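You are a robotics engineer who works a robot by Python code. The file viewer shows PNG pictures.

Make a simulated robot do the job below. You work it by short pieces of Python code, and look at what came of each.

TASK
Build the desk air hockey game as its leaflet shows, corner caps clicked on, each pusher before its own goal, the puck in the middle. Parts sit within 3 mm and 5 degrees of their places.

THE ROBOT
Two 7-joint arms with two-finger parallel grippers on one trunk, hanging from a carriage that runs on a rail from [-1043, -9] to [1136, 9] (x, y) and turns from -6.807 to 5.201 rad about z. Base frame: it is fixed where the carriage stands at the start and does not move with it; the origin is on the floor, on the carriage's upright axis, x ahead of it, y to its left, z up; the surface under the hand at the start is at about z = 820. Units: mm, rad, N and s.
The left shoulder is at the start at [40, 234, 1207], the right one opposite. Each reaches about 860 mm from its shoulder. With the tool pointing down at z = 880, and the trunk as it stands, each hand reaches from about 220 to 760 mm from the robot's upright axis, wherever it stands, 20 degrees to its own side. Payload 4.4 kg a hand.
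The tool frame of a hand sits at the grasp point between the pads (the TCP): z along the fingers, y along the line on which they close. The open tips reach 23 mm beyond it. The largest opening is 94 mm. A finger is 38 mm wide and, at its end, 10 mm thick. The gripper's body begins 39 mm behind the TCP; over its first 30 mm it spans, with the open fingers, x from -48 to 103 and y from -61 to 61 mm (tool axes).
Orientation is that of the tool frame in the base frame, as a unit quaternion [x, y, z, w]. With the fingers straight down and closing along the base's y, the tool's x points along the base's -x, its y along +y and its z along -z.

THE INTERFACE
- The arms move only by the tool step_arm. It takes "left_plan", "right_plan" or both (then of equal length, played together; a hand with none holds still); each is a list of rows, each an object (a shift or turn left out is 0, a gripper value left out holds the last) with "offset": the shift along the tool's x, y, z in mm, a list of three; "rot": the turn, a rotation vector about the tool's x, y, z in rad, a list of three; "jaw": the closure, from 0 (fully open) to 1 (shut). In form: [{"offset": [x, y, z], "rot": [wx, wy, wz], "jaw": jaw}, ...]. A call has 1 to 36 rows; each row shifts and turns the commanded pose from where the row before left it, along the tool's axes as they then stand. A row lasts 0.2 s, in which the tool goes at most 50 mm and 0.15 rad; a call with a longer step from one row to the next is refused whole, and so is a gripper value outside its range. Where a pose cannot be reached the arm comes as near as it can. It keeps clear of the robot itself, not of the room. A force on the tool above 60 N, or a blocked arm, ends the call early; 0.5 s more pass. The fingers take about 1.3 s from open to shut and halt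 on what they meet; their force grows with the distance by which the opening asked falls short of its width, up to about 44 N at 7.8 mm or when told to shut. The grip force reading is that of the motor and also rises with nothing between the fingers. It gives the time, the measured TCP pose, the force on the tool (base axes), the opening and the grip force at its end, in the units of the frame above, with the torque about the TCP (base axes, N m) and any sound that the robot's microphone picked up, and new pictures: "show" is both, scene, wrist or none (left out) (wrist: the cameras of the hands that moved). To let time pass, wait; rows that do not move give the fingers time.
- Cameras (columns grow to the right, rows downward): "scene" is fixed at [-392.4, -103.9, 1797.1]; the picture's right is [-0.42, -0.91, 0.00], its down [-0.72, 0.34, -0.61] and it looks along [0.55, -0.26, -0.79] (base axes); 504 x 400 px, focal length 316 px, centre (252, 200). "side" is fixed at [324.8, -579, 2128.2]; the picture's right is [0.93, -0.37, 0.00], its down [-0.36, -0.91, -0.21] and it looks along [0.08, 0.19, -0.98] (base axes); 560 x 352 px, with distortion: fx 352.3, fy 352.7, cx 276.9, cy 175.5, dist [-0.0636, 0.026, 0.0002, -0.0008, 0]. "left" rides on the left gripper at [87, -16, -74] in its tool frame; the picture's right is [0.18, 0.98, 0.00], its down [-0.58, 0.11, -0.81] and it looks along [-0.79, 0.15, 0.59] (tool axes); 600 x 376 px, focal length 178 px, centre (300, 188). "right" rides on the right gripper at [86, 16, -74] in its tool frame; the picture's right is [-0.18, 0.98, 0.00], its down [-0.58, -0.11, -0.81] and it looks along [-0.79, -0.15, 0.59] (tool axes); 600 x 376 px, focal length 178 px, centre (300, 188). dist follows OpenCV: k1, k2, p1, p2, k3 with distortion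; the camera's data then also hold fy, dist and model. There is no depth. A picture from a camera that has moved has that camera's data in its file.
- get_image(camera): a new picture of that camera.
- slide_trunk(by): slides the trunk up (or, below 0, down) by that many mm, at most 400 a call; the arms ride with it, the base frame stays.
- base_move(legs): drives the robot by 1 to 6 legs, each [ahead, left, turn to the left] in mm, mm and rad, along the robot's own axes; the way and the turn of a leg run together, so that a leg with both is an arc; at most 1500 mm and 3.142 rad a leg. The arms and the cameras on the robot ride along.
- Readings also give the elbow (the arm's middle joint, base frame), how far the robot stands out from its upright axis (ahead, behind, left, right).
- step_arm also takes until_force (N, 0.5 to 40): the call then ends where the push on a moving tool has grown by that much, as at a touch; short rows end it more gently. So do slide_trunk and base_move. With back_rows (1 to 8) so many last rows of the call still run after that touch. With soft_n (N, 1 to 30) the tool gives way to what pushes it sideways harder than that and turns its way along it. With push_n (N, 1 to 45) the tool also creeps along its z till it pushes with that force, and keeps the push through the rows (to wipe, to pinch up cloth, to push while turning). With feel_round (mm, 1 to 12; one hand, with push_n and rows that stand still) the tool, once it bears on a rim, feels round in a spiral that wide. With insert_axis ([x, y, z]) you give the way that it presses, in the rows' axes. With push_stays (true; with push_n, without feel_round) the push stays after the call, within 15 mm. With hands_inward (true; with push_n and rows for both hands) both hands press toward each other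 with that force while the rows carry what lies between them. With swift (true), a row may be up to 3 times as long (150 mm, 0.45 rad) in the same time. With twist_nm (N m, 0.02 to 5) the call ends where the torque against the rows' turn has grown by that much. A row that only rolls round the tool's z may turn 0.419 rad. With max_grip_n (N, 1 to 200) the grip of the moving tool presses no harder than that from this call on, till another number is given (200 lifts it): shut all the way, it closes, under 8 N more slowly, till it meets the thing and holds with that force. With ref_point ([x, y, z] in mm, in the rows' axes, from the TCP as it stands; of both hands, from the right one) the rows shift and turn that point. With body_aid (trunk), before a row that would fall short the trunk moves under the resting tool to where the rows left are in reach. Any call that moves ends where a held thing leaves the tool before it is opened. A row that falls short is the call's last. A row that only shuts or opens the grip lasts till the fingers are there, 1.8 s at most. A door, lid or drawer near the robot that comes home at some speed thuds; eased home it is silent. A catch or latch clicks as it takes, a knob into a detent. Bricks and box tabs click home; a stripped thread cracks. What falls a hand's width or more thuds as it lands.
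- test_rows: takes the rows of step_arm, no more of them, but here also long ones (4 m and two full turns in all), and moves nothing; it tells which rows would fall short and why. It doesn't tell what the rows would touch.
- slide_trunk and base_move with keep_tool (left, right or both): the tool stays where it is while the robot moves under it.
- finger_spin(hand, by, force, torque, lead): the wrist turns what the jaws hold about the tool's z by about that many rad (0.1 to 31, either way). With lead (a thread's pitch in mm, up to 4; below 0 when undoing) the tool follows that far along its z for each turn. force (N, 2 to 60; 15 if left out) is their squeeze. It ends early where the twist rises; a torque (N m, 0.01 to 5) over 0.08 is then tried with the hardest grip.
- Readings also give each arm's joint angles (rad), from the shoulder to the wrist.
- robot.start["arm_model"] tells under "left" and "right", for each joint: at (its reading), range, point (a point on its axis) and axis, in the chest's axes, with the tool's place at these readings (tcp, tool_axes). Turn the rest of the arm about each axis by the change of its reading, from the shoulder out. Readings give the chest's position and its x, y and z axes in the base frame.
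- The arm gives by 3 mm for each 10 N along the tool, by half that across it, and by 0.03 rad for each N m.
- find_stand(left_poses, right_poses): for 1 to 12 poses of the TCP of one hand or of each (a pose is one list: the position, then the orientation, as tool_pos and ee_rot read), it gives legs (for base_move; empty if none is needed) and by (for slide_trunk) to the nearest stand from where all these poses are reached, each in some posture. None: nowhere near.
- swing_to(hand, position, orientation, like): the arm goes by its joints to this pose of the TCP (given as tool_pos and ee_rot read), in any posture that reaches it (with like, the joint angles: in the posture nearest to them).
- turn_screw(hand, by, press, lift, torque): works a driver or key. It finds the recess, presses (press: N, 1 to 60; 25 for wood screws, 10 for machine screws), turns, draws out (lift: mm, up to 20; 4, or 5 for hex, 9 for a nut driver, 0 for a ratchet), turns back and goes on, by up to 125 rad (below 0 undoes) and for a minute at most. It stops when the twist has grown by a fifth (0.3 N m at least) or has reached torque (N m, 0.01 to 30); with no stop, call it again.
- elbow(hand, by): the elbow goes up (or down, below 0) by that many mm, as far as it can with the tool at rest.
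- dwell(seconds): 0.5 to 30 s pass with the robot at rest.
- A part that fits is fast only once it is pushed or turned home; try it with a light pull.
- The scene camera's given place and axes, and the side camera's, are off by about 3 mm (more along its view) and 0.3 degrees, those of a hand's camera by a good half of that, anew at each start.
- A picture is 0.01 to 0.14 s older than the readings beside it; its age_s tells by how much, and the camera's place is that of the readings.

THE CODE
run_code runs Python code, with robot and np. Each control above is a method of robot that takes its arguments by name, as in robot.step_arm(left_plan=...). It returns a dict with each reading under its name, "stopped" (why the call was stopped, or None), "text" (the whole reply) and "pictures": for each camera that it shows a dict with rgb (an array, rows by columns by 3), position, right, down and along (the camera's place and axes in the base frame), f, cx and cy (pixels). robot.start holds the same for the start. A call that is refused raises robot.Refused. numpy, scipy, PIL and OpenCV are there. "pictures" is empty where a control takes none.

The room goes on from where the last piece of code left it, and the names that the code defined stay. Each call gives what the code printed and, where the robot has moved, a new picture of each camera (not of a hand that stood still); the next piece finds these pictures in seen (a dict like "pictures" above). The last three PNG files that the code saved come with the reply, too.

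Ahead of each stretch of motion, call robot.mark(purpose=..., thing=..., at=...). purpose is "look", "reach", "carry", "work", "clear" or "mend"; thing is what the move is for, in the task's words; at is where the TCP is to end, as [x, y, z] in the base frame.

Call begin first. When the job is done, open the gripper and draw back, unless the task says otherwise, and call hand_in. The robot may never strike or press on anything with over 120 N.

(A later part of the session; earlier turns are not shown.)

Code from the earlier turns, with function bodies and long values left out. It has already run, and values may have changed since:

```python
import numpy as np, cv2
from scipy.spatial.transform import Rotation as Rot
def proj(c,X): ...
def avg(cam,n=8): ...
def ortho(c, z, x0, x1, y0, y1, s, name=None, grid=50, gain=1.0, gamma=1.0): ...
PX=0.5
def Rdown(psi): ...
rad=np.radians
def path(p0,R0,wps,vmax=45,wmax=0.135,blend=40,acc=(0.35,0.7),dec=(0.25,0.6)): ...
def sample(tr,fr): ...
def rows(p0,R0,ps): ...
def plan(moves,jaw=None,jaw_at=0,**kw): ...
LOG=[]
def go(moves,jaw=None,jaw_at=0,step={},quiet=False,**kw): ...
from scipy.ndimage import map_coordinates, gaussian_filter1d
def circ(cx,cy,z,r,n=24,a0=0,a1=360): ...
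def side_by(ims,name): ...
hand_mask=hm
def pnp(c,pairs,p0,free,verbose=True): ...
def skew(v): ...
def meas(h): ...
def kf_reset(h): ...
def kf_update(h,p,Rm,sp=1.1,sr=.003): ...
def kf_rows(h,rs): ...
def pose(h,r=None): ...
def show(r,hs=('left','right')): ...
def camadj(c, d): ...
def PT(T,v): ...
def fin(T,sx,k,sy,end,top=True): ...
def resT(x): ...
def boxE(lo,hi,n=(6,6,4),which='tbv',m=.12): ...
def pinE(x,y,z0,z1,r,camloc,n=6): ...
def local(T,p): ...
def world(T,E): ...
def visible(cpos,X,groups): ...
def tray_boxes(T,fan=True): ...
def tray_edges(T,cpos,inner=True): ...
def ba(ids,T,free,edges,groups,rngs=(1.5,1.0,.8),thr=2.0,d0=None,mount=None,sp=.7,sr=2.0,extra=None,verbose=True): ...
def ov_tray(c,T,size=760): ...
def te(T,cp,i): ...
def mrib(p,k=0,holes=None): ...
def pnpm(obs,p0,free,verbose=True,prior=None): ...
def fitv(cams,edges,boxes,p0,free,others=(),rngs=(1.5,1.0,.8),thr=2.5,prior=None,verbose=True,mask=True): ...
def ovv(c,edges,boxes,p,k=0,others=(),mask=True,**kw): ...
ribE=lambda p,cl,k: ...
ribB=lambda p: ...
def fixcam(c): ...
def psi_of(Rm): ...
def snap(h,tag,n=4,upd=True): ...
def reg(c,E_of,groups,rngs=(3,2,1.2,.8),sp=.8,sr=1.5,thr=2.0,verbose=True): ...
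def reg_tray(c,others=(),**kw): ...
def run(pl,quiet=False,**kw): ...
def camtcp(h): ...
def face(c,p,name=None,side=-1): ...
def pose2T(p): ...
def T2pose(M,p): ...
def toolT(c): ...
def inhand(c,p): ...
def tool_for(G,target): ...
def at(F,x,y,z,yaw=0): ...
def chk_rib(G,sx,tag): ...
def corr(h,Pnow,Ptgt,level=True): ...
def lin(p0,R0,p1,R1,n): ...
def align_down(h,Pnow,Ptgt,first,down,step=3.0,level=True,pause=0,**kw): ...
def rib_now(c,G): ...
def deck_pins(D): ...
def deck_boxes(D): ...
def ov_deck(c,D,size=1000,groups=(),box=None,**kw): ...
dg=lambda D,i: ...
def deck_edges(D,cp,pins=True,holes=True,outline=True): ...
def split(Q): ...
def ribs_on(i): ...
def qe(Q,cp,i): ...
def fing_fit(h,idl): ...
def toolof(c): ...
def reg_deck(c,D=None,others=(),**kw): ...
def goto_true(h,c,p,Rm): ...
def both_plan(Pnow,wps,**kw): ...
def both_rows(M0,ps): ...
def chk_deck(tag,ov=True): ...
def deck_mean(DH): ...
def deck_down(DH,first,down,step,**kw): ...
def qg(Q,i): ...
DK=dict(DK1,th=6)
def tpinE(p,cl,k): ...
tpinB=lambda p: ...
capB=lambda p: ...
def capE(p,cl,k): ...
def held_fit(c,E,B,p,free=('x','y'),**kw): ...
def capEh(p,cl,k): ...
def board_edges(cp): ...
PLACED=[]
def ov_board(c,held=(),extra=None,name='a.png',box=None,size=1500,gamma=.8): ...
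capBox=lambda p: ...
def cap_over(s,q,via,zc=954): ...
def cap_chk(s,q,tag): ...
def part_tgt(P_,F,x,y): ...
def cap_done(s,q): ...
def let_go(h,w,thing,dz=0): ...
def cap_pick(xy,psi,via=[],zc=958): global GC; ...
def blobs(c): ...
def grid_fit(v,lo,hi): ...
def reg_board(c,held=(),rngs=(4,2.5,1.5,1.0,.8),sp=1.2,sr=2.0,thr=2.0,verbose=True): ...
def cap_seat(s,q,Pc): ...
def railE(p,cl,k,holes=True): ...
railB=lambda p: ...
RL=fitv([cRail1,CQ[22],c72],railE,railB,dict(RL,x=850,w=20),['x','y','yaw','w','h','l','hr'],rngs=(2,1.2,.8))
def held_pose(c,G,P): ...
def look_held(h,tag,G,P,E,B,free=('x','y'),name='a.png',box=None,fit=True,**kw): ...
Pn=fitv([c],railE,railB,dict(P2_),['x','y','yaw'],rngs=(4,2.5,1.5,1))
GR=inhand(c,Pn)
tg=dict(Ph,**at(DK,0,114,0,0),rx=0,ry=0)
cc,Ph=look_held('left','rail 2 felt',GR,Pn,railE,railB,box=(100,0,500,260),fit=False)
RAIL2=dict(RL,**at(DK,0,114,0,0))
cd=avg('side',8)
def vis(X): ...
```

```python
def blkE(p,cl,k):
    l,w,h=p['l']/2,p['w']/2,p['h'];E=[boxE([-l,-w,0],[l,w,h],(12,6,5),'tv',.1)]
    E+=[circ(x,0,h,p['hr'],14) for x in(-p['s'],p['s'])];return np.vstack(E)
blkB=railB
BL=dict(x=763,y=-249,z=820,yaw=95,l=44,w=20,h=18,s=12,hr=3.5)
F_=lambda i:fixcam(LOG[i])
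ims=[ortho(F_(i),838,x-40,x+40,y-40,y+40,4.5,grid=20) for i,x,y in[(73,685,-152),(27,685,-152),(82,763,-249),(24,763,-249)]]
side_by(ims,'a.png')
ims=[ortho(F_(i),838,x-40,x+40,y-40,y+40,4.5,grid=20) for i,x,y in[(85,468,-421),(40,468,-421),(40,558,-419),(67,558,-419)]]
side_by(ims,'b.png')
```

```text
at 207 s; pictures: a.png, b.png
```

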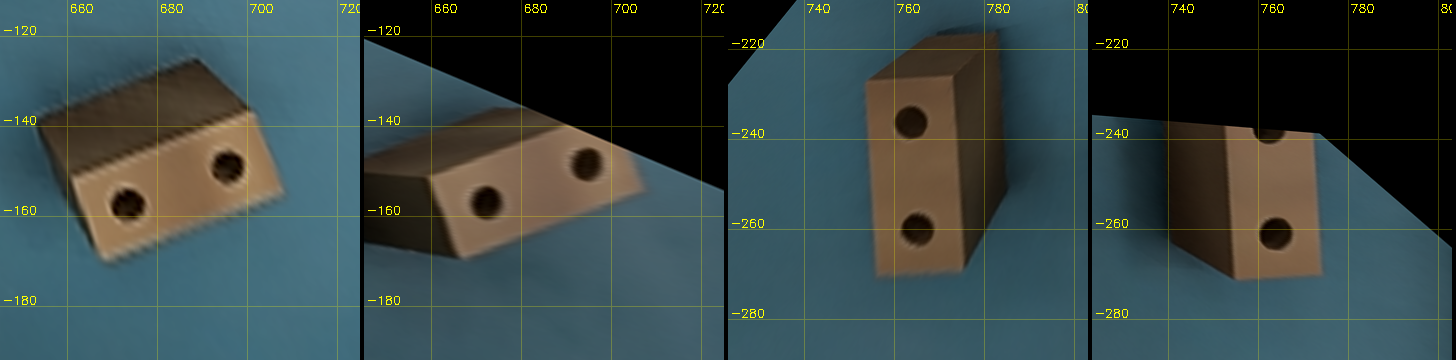

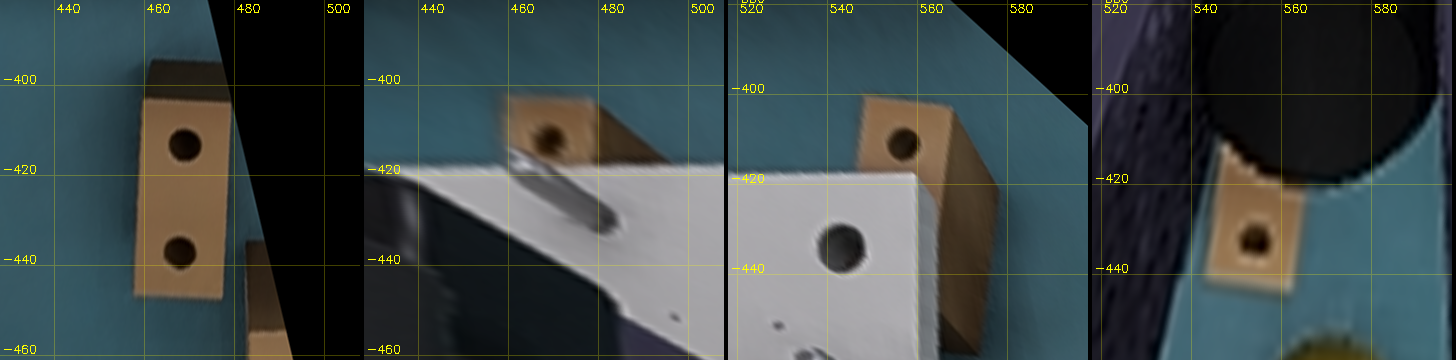

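```python
BB=fitv([F_(82)],blkE,blkB,dict(BL,x=764.3,y=-248.2,yaw=93.5),['x','y','yaw','l','w','hr','s'],rngs=(2,1.5,1))
BL.update(hr=BB['hr'])
BA=fitv([F_(73),F_(27)],blkE,blkB,dict(BL,x=684,y=-153,yaw=20.5),['x','y','yaw'],rngs=(2,1.5,1))
BC=fitv([F_(85)],blkE,blkB,dict(BL,x=468.5,y=-425.3,yaw=87.5),['x','y','yaw'],rngs=(2,1.5,1))
BD=dict(BL,x=555.5,y=-422,yaw=83)
side_by([ovv(F_(82),blkE,blkB,BB,size=600),ovv(F_(73),blkE,blkB,BA,size=600),ovv(F_(85),blkE,blkB,BC,size=600)],'a.png')
def tst(h,wps,**kw):
    pl=plan({h:wps},**kw);rs=pl[h+'_plan'];print(len(rs),end=' ')
    if len(rs)>36:
        p0,R0=pose(h);ps=[];p,Rm=p0,R0
        tr,fr=path(p0,R0,wps,**kw);k=int(np.ceil(len(fr)/36));rs=rows(p0,R0,sample(tr,fr[::-1][::k][::-1]))
    r=robot.test_rows(**{h+'_plan':rs});print(r['text'][:600])
Rd=lambda a:Rdown(rad(a))
A_=np.array([BA['x'],BA['y'],846]);B_=np.array([BB['x'],BB['y'],846]);C_=np.array([BC['x'],BC['y'],846]);D_=np.array([BD['x'],BD['y'],846])
U=np.array([0,0,90.])
T_=lambda x,y:PT(DK,(x,y,25))
p0,R0=pose('left')
tst('left',[(p0+[0,0,50],None),(A_+U,Rd(-159.5)),(A_,None),(A_+U,None),(T_(189,68)+[0,0,30],Rd(-267.6)),(T_(189,68),None),(T_(189,68)+[0,0,30],None),(B_+U,Rd(-266.5)),(B_,None)])
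tst('left',[(p0+[0,0,50],None),(T_(189,-68)+[0,0,30],Rd(-267.6)),(D_+U,Rd(-277)),(D_,None),(D_+U,None),(T_(-189,68)+[0,0,30],Rd(-267.6)),(T_(-189,68),None)])
tst('left',[(p0+[0,0,50],None),(T_(189,-68)+[0,0,30],Rd(-267.6)),(C_+U,Rd(-272.5)),(C_,None),(C_+U,None),(T_(-189,-68)+[0,0,30],Rd(-267.6)),(T_(-189,-68),None)])
```

```text
{'x': 764.47, 'y': -248.16, 'z': 820.0, 'yaw': 93.39, 'l': 43.19, 'w': 19.6, 'h': 18.0, 's': 11.93, 'hr': 3.57} n [78] med 0.09
{'x': 683.68, 'y': -152.93, 'z': 820.0, 'yaw': 21.05, 'l': 44.0, 'w': 20.0, 'h': 18.0, 's': 12.0, 'hr': 3.57} n [79, 67] med 0.38
{'x': 468.57, 'y': -425.25, 'z': 820.0, 'yaw': 87.19, 'l': 44.0, 'w': 20.0, 'h': 18.0, 's': 12.0, 'hr': 3.57} n [69] med 0.12
33 every row is in reach
30 every row is in reach
28 every row is in reach
at 207 s; pictures: scene, side, a.png
```

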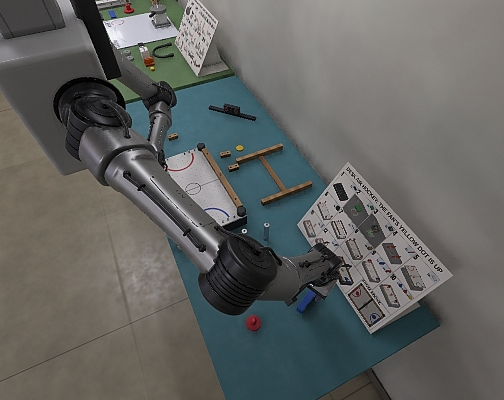

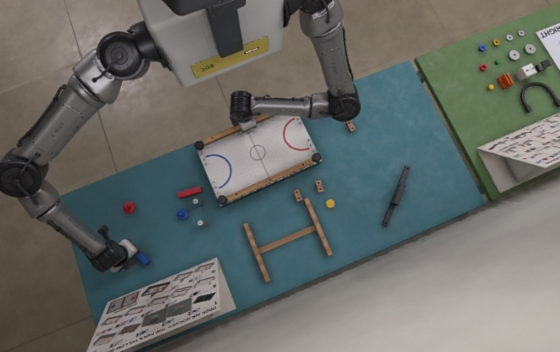

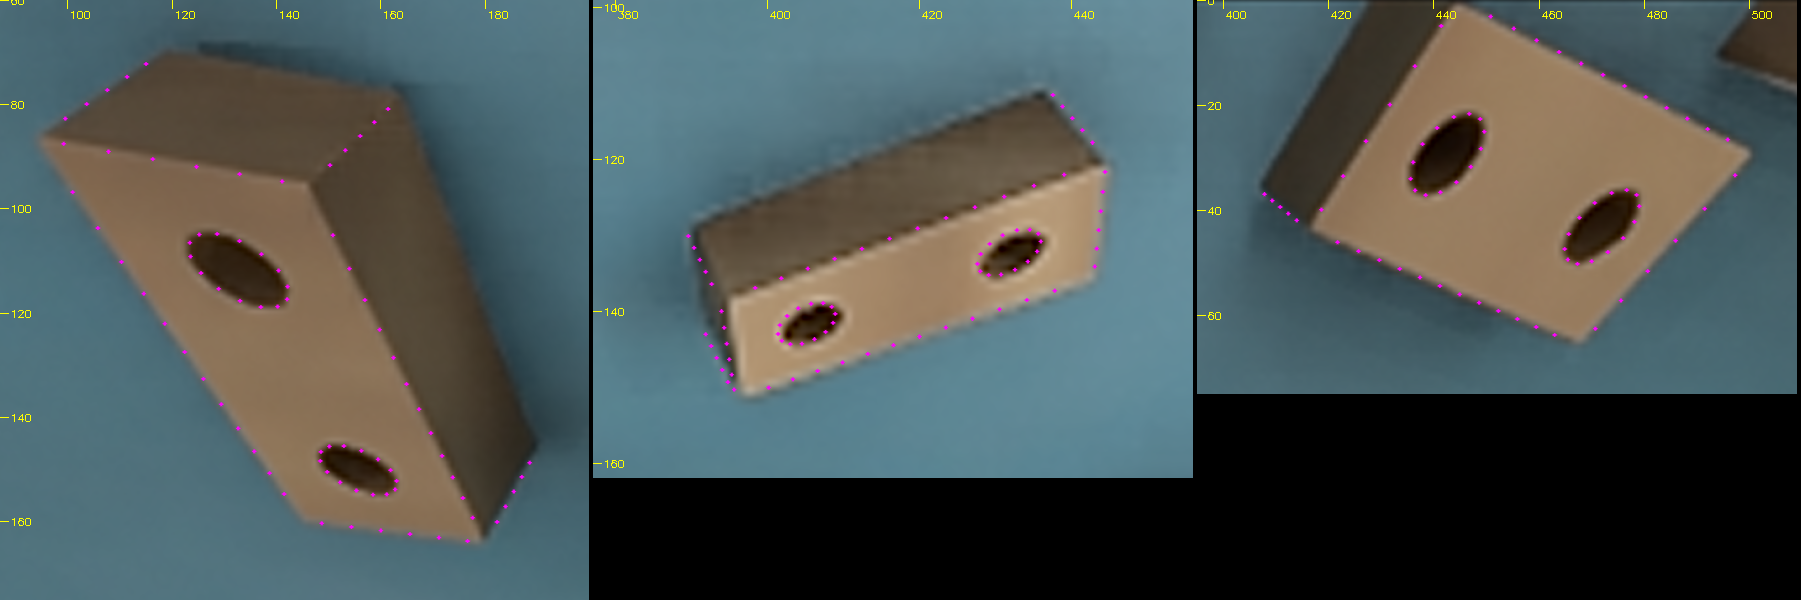

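```python
BL.update(l=43.5,w=19.8)
let_go('left',40,'second long rail')
p0,R0=pose('left');A_[2]=846.5
robot.mark(purpose='reach',thing='short block',at=A_.round(1).tolist())
r=go({'left':[(p0+[0,0,48],None),((640,-145,950),Rd(-162)),(A_+[0,0,55],Rd(-159)),(A_,None)]},blend=28)
def at_part(h,tag,P,E,B,rngs=(5,3,2,1.2,1),free=('x','y','yaw'),size=700,**kw):
    c=snap(h,tag);Pn=fitv([c],E,B,dict(P),list(free),rngs=rngs,**kw);G=inhand(c,Pn);q=T2pose(G,{})
    print('  in hand',G[:3,3].round(2),'rx %.2f ry %.2f yaw %.2f'%(q['rx'],q['ry'],q['yaw']))
    ovv(c,E,B,Pn,name='a.png',size=size);return c,Pn,G
c,Pn,G=at_part('left','at block A',dict(BA,l=43.5,w=19.8),blkE,blkB)
```

```text
t 210.8 stopped: None
  left [685.8, -152.7, 846.8] psi -159.27 z [-0.002 -0.    -1.   ] F [-0.6, 0.2, 0.2] T [-0.03, 0.06, -0.03] w 40.3 g 0.1
     q [0.641, 1.038, -1.983, 2.079, 0.333, -0.967, 0.358] elbow [935.8, -140.4, 1218.3]
  off aim left [2.1 0.2 0.3] [-0.02  0.11 -0.27]
snap 91 at block A tcp [ 684.1 -154.3  846.1] psi -159.16 z [-0.0045 -0.0006] | filter [ 684.2 -153.5  846.3]
{'x': 685.23, 'y': -153.5, 'z': 820.0, 'yaw': 21.65, 'l': 43.5, 'w': 19.8, 'h': 18.0, 's': 12.0, 'hr': 3.57} n [79] med 0.38
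  in hand [ 1.5  -0.3  26.09] rx 179.94 ry 0.25 yaw -0.81
at 211 s; pictures: scene, left, side, a.png
```

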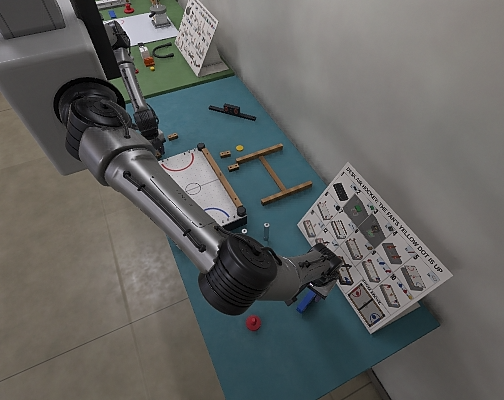

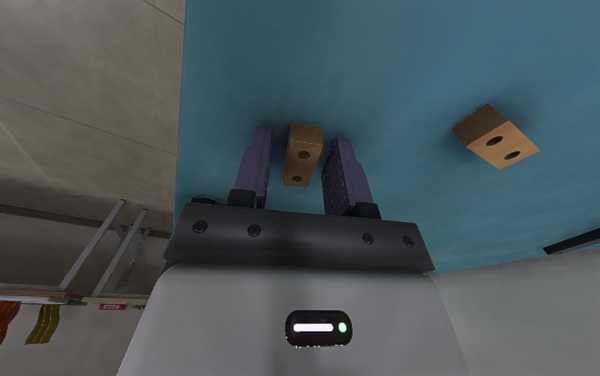

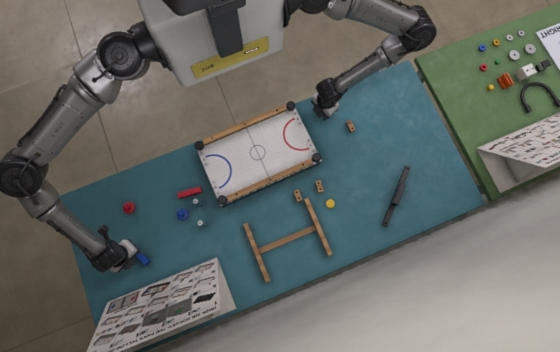

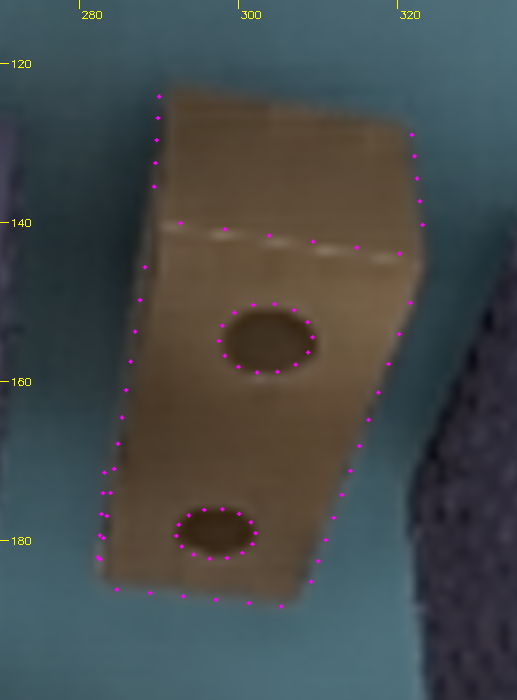

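```python
def holesE(p,cl,k): return np.vstack([circ(x,0,p['h'],p['hr'],32) for x in(-p['s'],p['s'])])
def blk_pick(tag,Pn,name='b.png'):
    r=run({'left_plan':[{'jaw':1.0}]},quiet=True);print('w',r['left_grip_width'],'g',r['left_gripper_force'],r['stopped'])
    assert 17.5<r['left_grip_width']<21.5
    c=snap('left',tag);G=inhand(c,Pn);G[1,3]=.05;q=T2pose(G,{});G[:3,:3]=Rot.from_euler('xyz',[180,q['ry'],.25],degrees=True).as_matrix()
    P=held_pose(c,G,Pn);P=fitv([c],holesE,blkB,P,['x','y'],rngs=(3,2,1.2,1),thr=1.5,mask=False)
    Pz=fitv([c],holesE,blkB,P,['x','y','z','yaw','hr'],rngs=(1,.8),thr=1.5,mask=False)
    print('in hand',inhand(c,P)[:3,3].round(2),'with z free',inhand(c,Pz)[:3,3].round(2),'yaw %.2f'%T2pose(inhand(c,Pz),{})['yaw'])
    ovv(c,blkE,blkB,P,name=name,size=600,mask=False);return P,inhand(c,P)
def blk_tgt(x,y,z,yaw=-90): return dict(BL,**at(DK,x,y,z,yaw),rx=0,ry=0)
Pn,GB=blk_pick('block A held',Pn)
p1,R1=tool_for(GB,blk_tgt(189,68,17));p0,R0=pose('left');print(p1,psi_of(R1))
robot.mark(purpose='carry',thing='short block',at=T_(189,68).round(1).tolist())
r=go({'left':[(p0+[0,0,75],Rd(-175)),((640,-153,948),Rd(-225)),(p1+[0,0,20],R1),(p1,R1)]},blend=25)
cc,Ph=look_held('left','block A over pins',GB,Pn,blkE,blkB,box=(150,30,450,230),fit=False)
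```

```text
w 18.7 g 44.6 None
snap 92 block A held tcp [ 683.7 -154.2  846. ] psi -159.16 z [-0.0044 -0.0006] | filter [ 684.2 -153.6  846.2]
{'x': 685.25, 'y': -153.4, 'z': 820.0, 'yaw': 20.59, 'l': 43.5, 'w': 19.8, 'h': 18.0, 's': 12.0, 'hr': 3.57, 'rx': 0.05, 'ry': 0.0} n [64] med 0.22
{'x': 683.97, 'y': -154.13, 'z': 818.65, 'yaw': 20.64, 'l': 43.5, 'w': 19.8, 'h': 18.0, 's': 12.0, 'hr': 3.46, 'rx': 0.05, 'ry': 0.0} n [64] med 0.10
in hand [ 1.89 -0.15 25.99] with z free [ 0.44  0.08 27.35] yaw 0.20
[ 572.04172965 -149.94327555  924.38860385] 92.59931409428542
t 215.6 stopped: None
  left [572.5, -149.0, 923.8] psi 92.68 z [-0.     0.008 -1.   ] F [0.8, 0.5, -0.3] T [0.03, 0.02, 0.01] w 18.7 g 43.8
     q [0.901, 0.733, -2.201, 2.33, 0.422, -1.304, -1.171] elbow [863.2, -243.4, 1198.6]
  off aim left [ 0.5  0.9 -0.6] [ 0.24 -0.    0.08]
snap 93 block A over pins tcp [ 569.1 -150.6  924.1] psi 92.68 z [-0.0003  0.009 ] | filter [ 571.5 -150.   924.3]
  reg [ 2.   0.2  0.3  0.8 -1.1 -3.9] sd [0.1 0.1 0.1 1.  0.6 0.3] edges 75 dots 88 med 0.09 tcp [ 571.6 -150.3  924.4] psi 92.46 z [0.0009 0.0097]
part in deck frame [188.54  67.83  17.04] yaw -90.14 rx 0.07 ry 0.31 in hand [ 1.89 -0.15 25.99]
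at 216 s; pictures: scene, left, side, b.png, a.png
```

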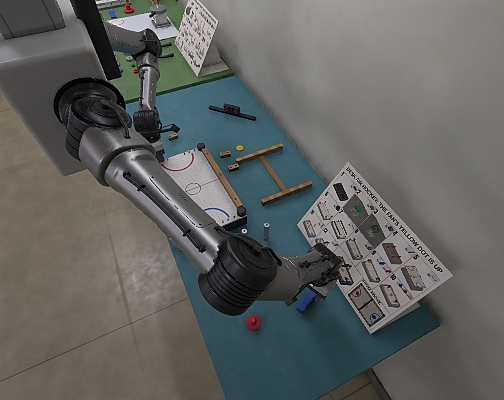

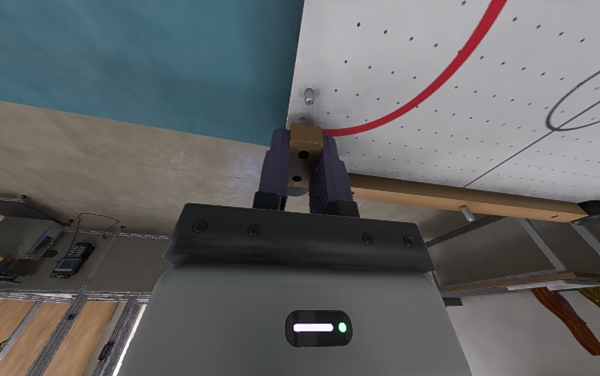

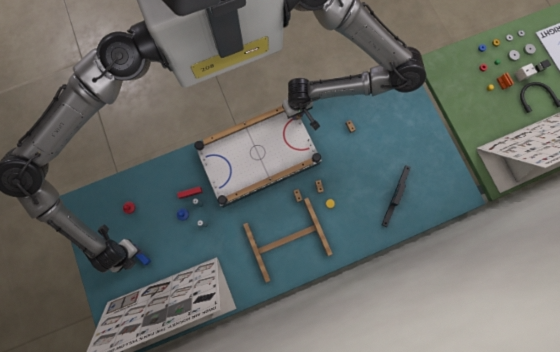

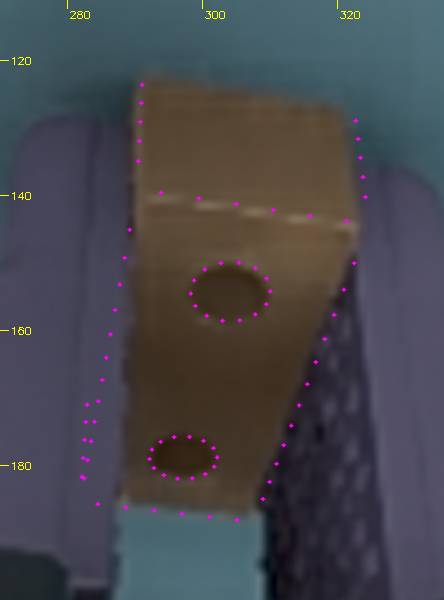

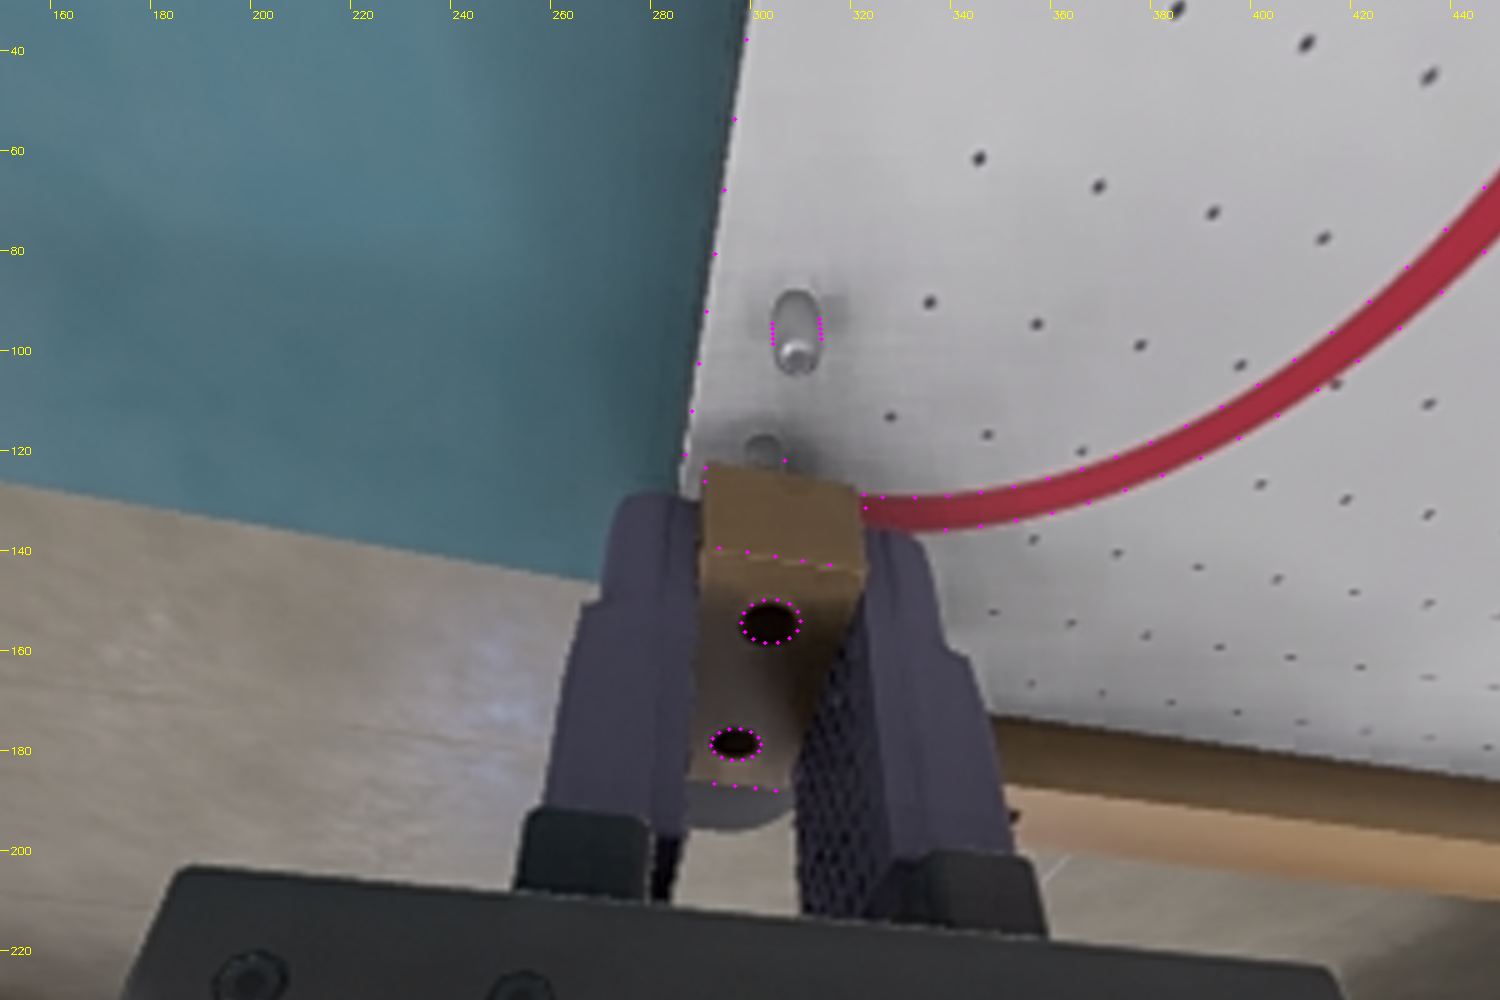

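```python
ZT=818.9
GB[:3,3]=[.55,.07,27.25]
Ph=held_pose(cc,GB,Pn);print(local(DK,[Ph['x'],Ph['y'],Ph['z']]))
r=align_down('left',Ph,blk_tgt(189,68,0),2.5,17,step=3.5,level=False,until_force=3.5)
cc,Ph=look_held('left','block A down',GB,Pn,blkE,blkB,box=(150,30,450,230),fit=False)
```

```text
[188.31873975  69.18446737  15.79112541]
shift [ 0.73 -1.16 -2.5 ] turn [-0.   -0.    0.14]
t 217.5 stopped: stopped in row 6 (left hand): the force on the tool changed by as much as was asked; the commanded pose now lies on the row's line, as far along as the tool got
  left [571.9, -151.1, 909.7] psi 92.68 z [ 0.001  0.007 -1.   ] F [-0.1, 0.2, 0.5] T [0.0, 0.0, -0.03] w 18.7 g 43.6
     q [0.885, 0.726, -2.203, 2.283, 0.412, -1.271, -1.178] elbow [860.0, -241.7, 1193.3]
snap 94 block A down tcp [ 571.1 -151.   909.7] psi 92.77 z [-0.0001  0.0075] | filter [ 571.4 -151.   909.7]
  reg [ 0.7 -1.3 -0.3  0.9  0.  -4.3] sd [0.1 0.1 0.1 1.  0.6 0.3] edges 72 dots 85 med 0.10 tcp [ 572.2 -152.1  909.5] psi 92.52 z [-0.0001  0.0084]
part in deck frame [188.88  67.29   0.81] yaw -90.08 rx 0.02 ry 0.23 in hand [ 0.55  0.07 27.25]
at 217 s; pictures: scene, left, side, a.png
```

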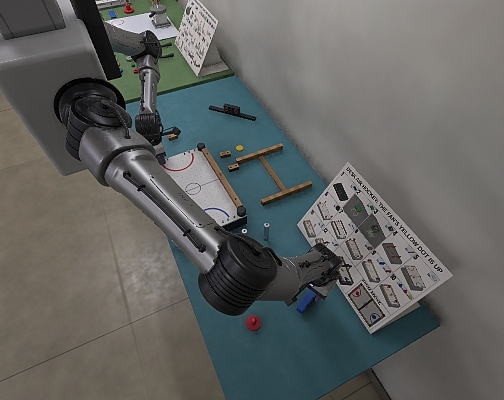

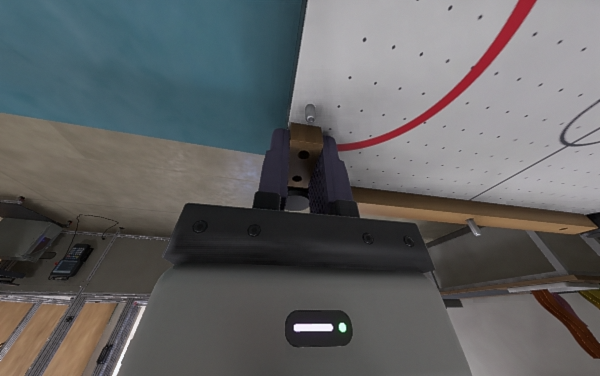

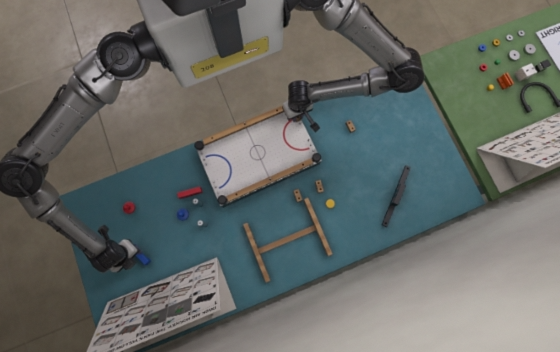

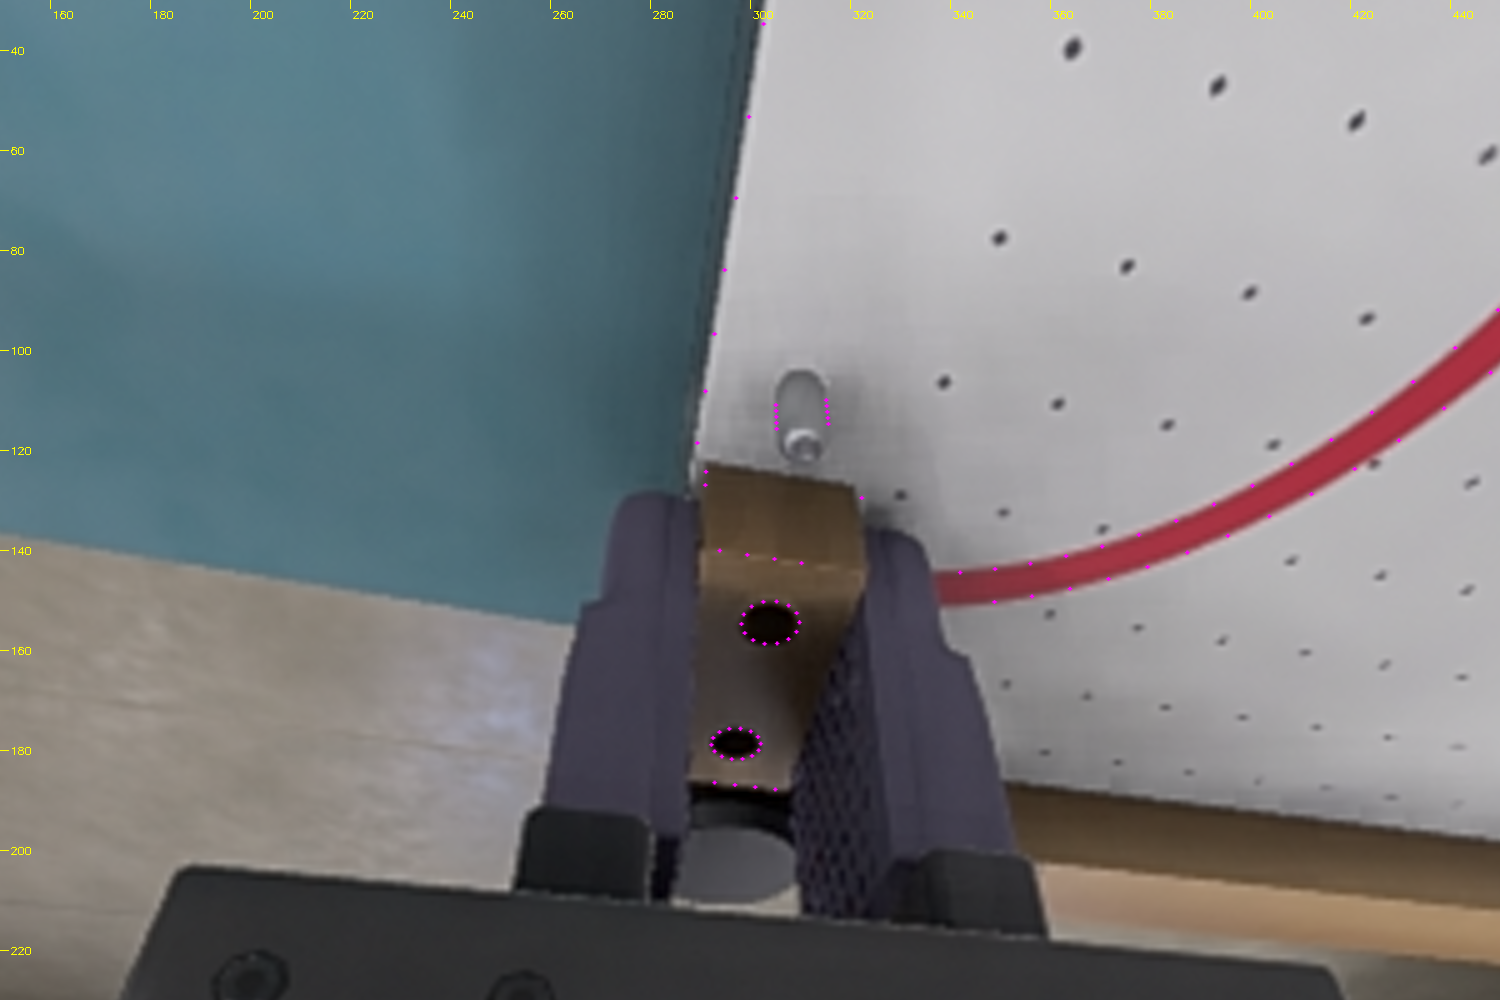

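```python
def placed(P,B): PLACED.append((dict(P),B(P)))
placed(blk_tgt(189,68,0),blkB)
let_go('left',38,'short block')
p0,R0=pose('left');B_=np.array([764.2,-248.5,846.])
robot.mark(purpose='reach',thing='second short block',at=B_.round(1).tolist())
r=go({'left':[(p0+[0,0,35],None),((700,-215,935),None),(B_+[0,0,50],Rd(93.4)),(B_,None)]},blend=22)
c,Pn,G=at_part('left','at block B',dict(BL,x=764.4,y=-248.3,yaw=-86.6,z=ZT),blkE,blkB)
```

```text
t 220.4 stopped: None
  left [764.9, -246.0, 844.6] psi 93.65 z [ 0.001  0.001 -1.   ] F [0.3, -0.3, 0.4] T [0.0, 0.03, -0.01] w 38.0 g 0.0
     q [0.96, 1.086, -2.152, 1.881, 0.663, -0.723, -1.778] elbow [952.2, -174.7, 1268.5]
  off aim left [ 0.7  2.5 -1.4] [ 0.08 -0.08  0.25]
snap 95 at block B tcp [ 761.9 -247.2  844.2] psi 93.68 z [-0.      0.0007] | filter [ 763.7 -247.5  845.2]
{'x': 766.98, 'y': -251.13, 'z': 818.9, 'yaw': -88.27, 'l': 43.5, 'w': 19.8, 'h': 18.0, 's': 12.0, 'hr': 3.57} n [29] med 0.36
  in hand [ 4.26 -4.85 25.29] rx -180.00 ry 0.04 yaw 1.96
at 220 s; pictures: scene, left, side, a.png
```

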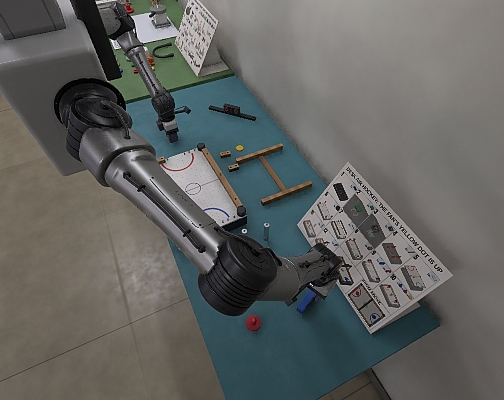

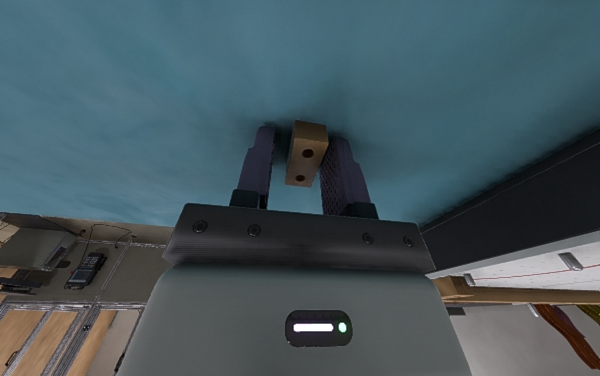

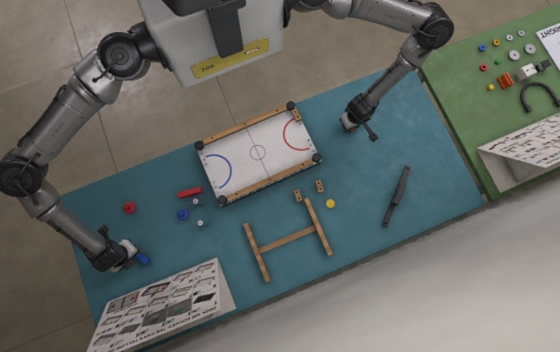

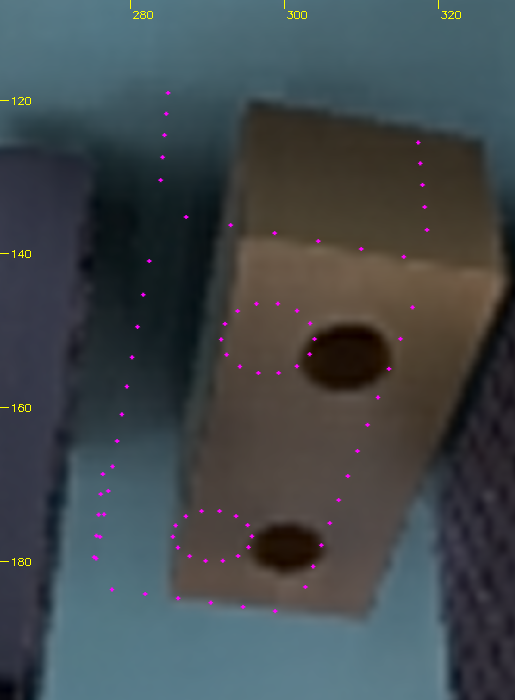

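```python
def dark_score(c,P):
    g=c['fl'].mean(2);sc=0
    for x in(-P['s'],P['s']):
        for r_,s_ in((1.0,1),(2.3,1),(4.6,-2)):
            uv=proj(c,world(P,circ(x,0,P['h'],r_,16))[:,:3])-PX;sc+=s_*np.log(map_coordinates(g,[uv[:,1],uv[:,0]],order=1)+5).mean()
    return sc
def blk_pick(tag,name='b.png'):
    r=run({'left_plan':[{'jaw':1.0}]},quiet=True);print('w',r['left_grip_width'],'g',r['left_gripper_force'],r['stopped'])
    assert 17.5<r['left_grip_width']<21.5
    c=snap('left',tag);tp,tR=toolof(c);G=np.eye(4);G[:3,:3]=Rot.from_euler('xyz',[180,0,.25],degrees=True).as_matrix();best=None
    for x in np.arange(-10,10,.25):
        G[:3,3]=[x,.05,tp[2]-ZT];P=dict(held_pose(c,G,BL),ry=0);s=dark_score(c,P)
        if best is None or s<best[0]:best=(s,P)
    P=fitv([c],holesE,blkB,best[1],['x','y'],rngs=(1.5,1),thr=1.5,mask=False)
    Pz=fitv([c],holesE,blkB,P,['x','y','z','yaw','hr'],rngs=(1,.8),thr=1.5,mask=False)
    G1,G2=inhand(c,P),inhand(c,Pz)
    print('in hand',G1[:3,3].round(2),'with z free',G2[:3,3].round(2),'yaw %.2f'%T2pose(G2,{})['yaw'])
    assert np.abs(G1[:3,3]-G2[:3,3]).max()<2.5 and abs(G1[1,3])<.8
    G1[:3,3]=(G1[:3,3]+G2[:3,3])/2+[.4,0,-.4];P=held_pose(c,G1,BL)
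    ovv(c,blkE,blkB,P,name=name,size=500,mask=False);return P,G1
Pn,GB=blk_pick('block B held')
p1,R1=tool_for(GB,blk_tgt(189,-68,16));p0,R0=pose('left');print(p1,psi_of(R1))
robot.mark(purpose='carry',thing='second short block',at=T_(189,-68).round(1).tolist())
r=go({'left':[(p0+[-10,0,70],None),((650,-272,942),None),(p1+[0,0,18],R1),(p1,R1)]},blend=25)
cc,Ph=look_held('left','block B over pins',GB,Pn,blkE,blkB,box=(150,30,450,230),fit=False)
```

```text
w 18.8 g 44.2 None
snap 96 block B held tcp [ 764.1 -247.8  844.9] psi 93.78 z [0.0031 0.0021] | filter [ 764.1 -247.5  845.1]
{'x': 764.25, 'y': -249.96, 'z': 818.9, 'yaw': -86.47, 'l': 43.5, 'w': 19.8, 'h': 18.0, 's': 12.0, 'hr': 3.57, 'rx': 0.19, 'ry': 0.0} n [64] med 0.19
{'x': 763.96, 'y': -249.08, 'z': 817.99, 'yaw': -86.04, 'l': 43.5, 'w': 19.8, 'h': 18.0, 's': 12.0, 'hr': 3.61, 'rx': 0.19, 'ry': 0.0} n [64] med 0.11
in hand [ 2.17  0.04 26.05] with z free [ 1.28  0.28 26.95] yaw -0.18
[ 577.90701891 -285.51643121  923.49594674] 92.59895067826668
t 223.5 stopped: None
  left [581.2, -287.1, 923.9] psi 92.59 z [ 0.003  0.003 -1.   ] F [0.1, -0.4, -0.8] T [-0.01, 0.0, 0.04] w 18.8 g 44.0
     q [1.047, 0.756, -2.018, 2.098, 0.768, -1.155, -1.504] elbow [869.2, -268.2, 1239.9]
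  off aim left [ 3.3 -1.6  0.4] [ 0.06 -0.16 -0.01]
snap 97 block B over pins tcp [ 579.3 -288.1  925.4] psi 92.64 z [0.0035 0.0018] | filter [ 578.7 -286.3  923.9]
  reg [ 0.5 -0.2 -1.1  0.2  0.7 -1.8] sd [0.1 0.2 0.2 1.  0.5 0.4] edges 168 dots 81 med 0.11 tcp [ 579.9 -288.3  924.4] psi 92.54 z [0.0029 0.002 ]
part in deck frame [190.94 -70.83  16.88] yaw -90.06 rx 0.17 ry -0.00 in hand [ 2.13  0.16 26.1 ]
at 223 s; pictures: scene, left, side, b.png, a.png
```

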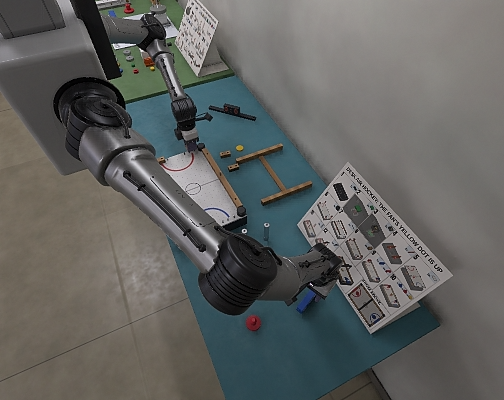

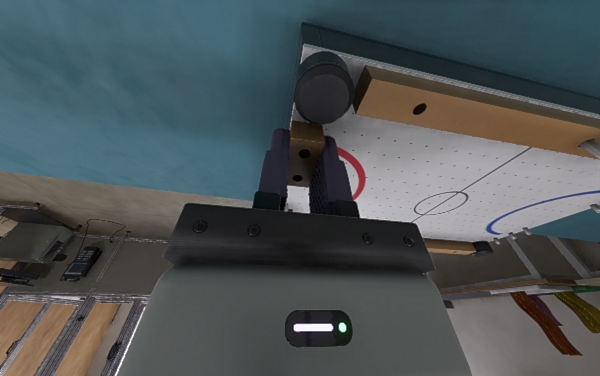

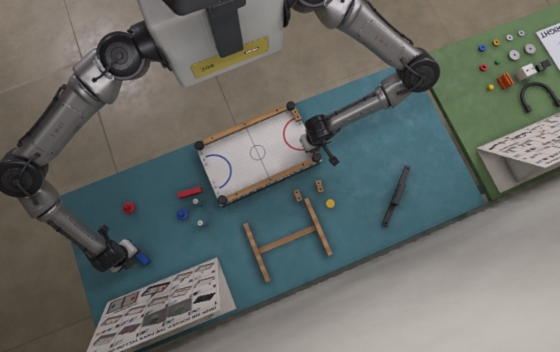

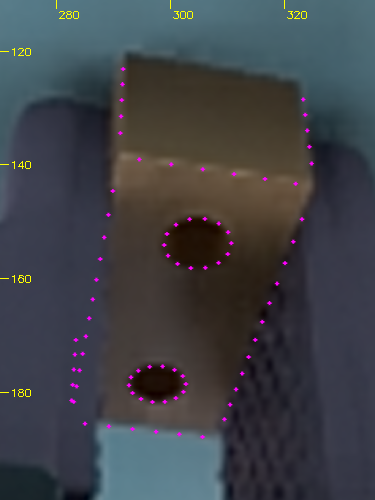

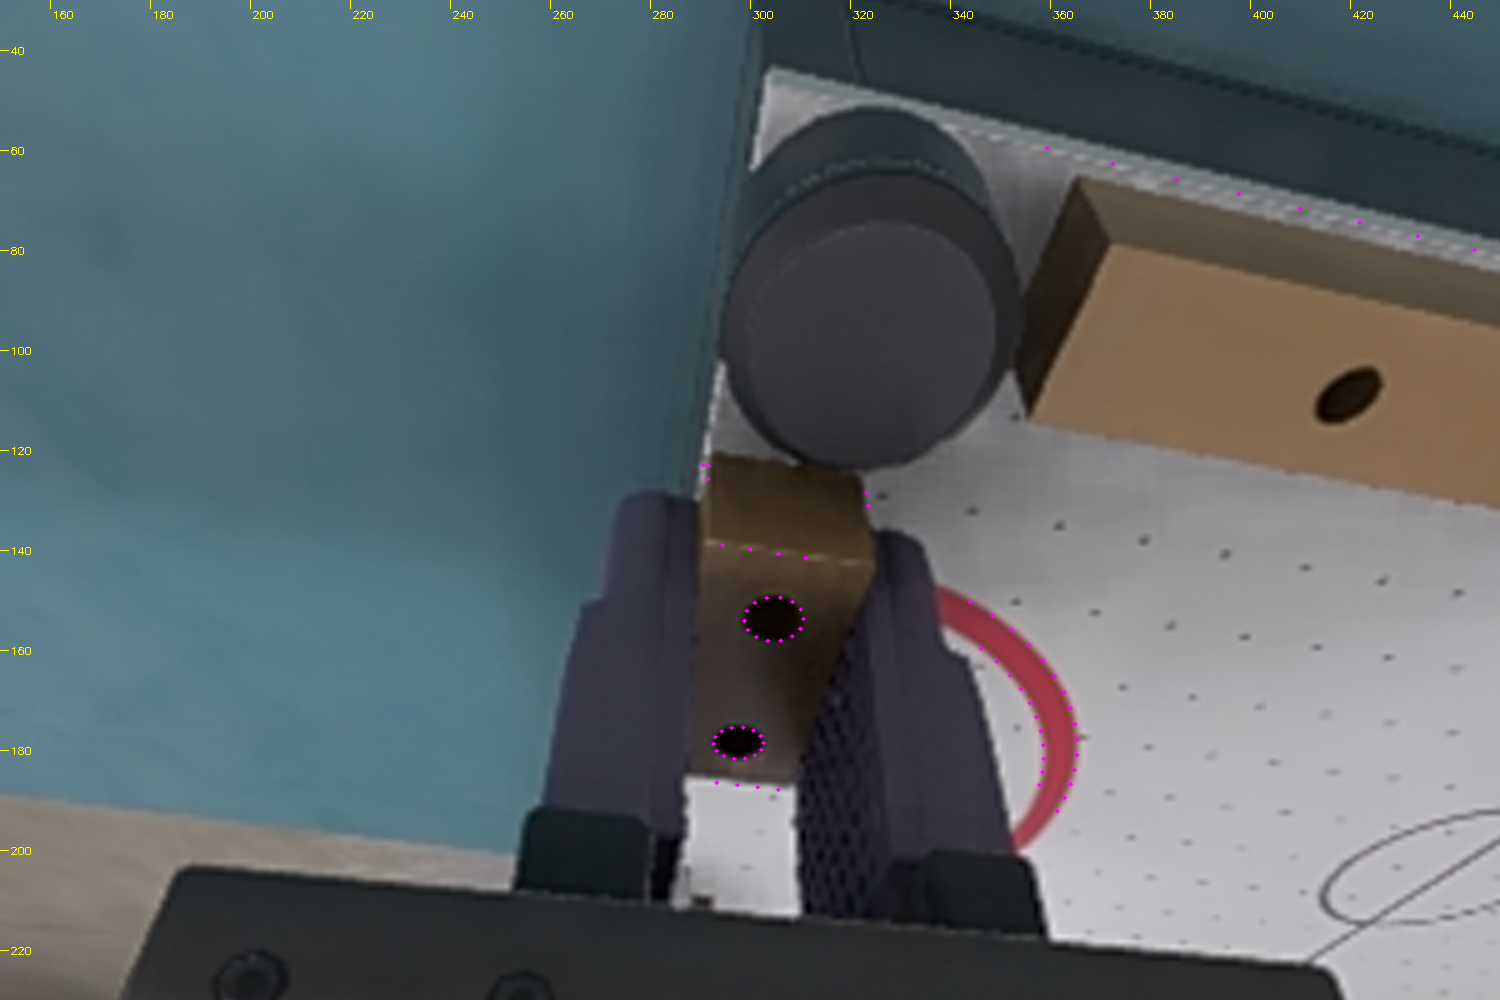

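```python
GB[:3,3]=[1.25,.15,27.0];ZT=818.4
Ph=held_pose(cc,GB,Pn);print(local(DK,[Ph['x'],Ph['y'],Ph['z']]))
r=align_down('left',Ph,blk_tgt(189,-68,0),2.5,17,step=3.5,level=False,until_force=3.5)
cc,Ph=look_held('left','block B down',GB,Pn,blkE,blkB,box=(150,30,450,230),fit=False)
```

```text
[190.94832072 -69.94998248  15.98363426]
shift [-2.03  1.87 -2.5 ] turn [-0.    0.    0.06]
t 225.4 stopped: stopped in row 6 (left hand): the force on the tool changed by as much as was asked; the commanded pose now lies on the row's line, as far along as the tool got
  left [578.1, -284.2, 907.8] psi 92.59 z [ 0.004  0.004 -1.   ] F [1.1, 2.6, 0.3] T [-0.01, -0.01, 0.02] w 18.8 g 43.6
     q [1.018, 0.733, -2.021, 2.053, 0.747, -1.133, -1.503] elbow [862.1, -272.1, 1227.5]
snap 98 block B down tcp [ 575.9 -285.3  907.1] psi 92.75 z [0.0049 0.0037] | filter [ 576.7 -284.9  907.4]
  reg [ 1.2 -1.5  0.6 -0.   0.2 -4.2] sd [0.1 0.2 0.2 1.1 0.5 0.4] edges 143 dots 74 med 0.11 tcp [ 577.4 -286.7  907.8] psi 92.51 z [0.0047 0.0036]
part in deck frame [188.58 -68.25  -0.65] yaw -90.09 rx 0.28 ry 0.09 in hand [ 1.25  0.15 27.  ]
at 225 s; pictures: scene, left, side, a.png
```

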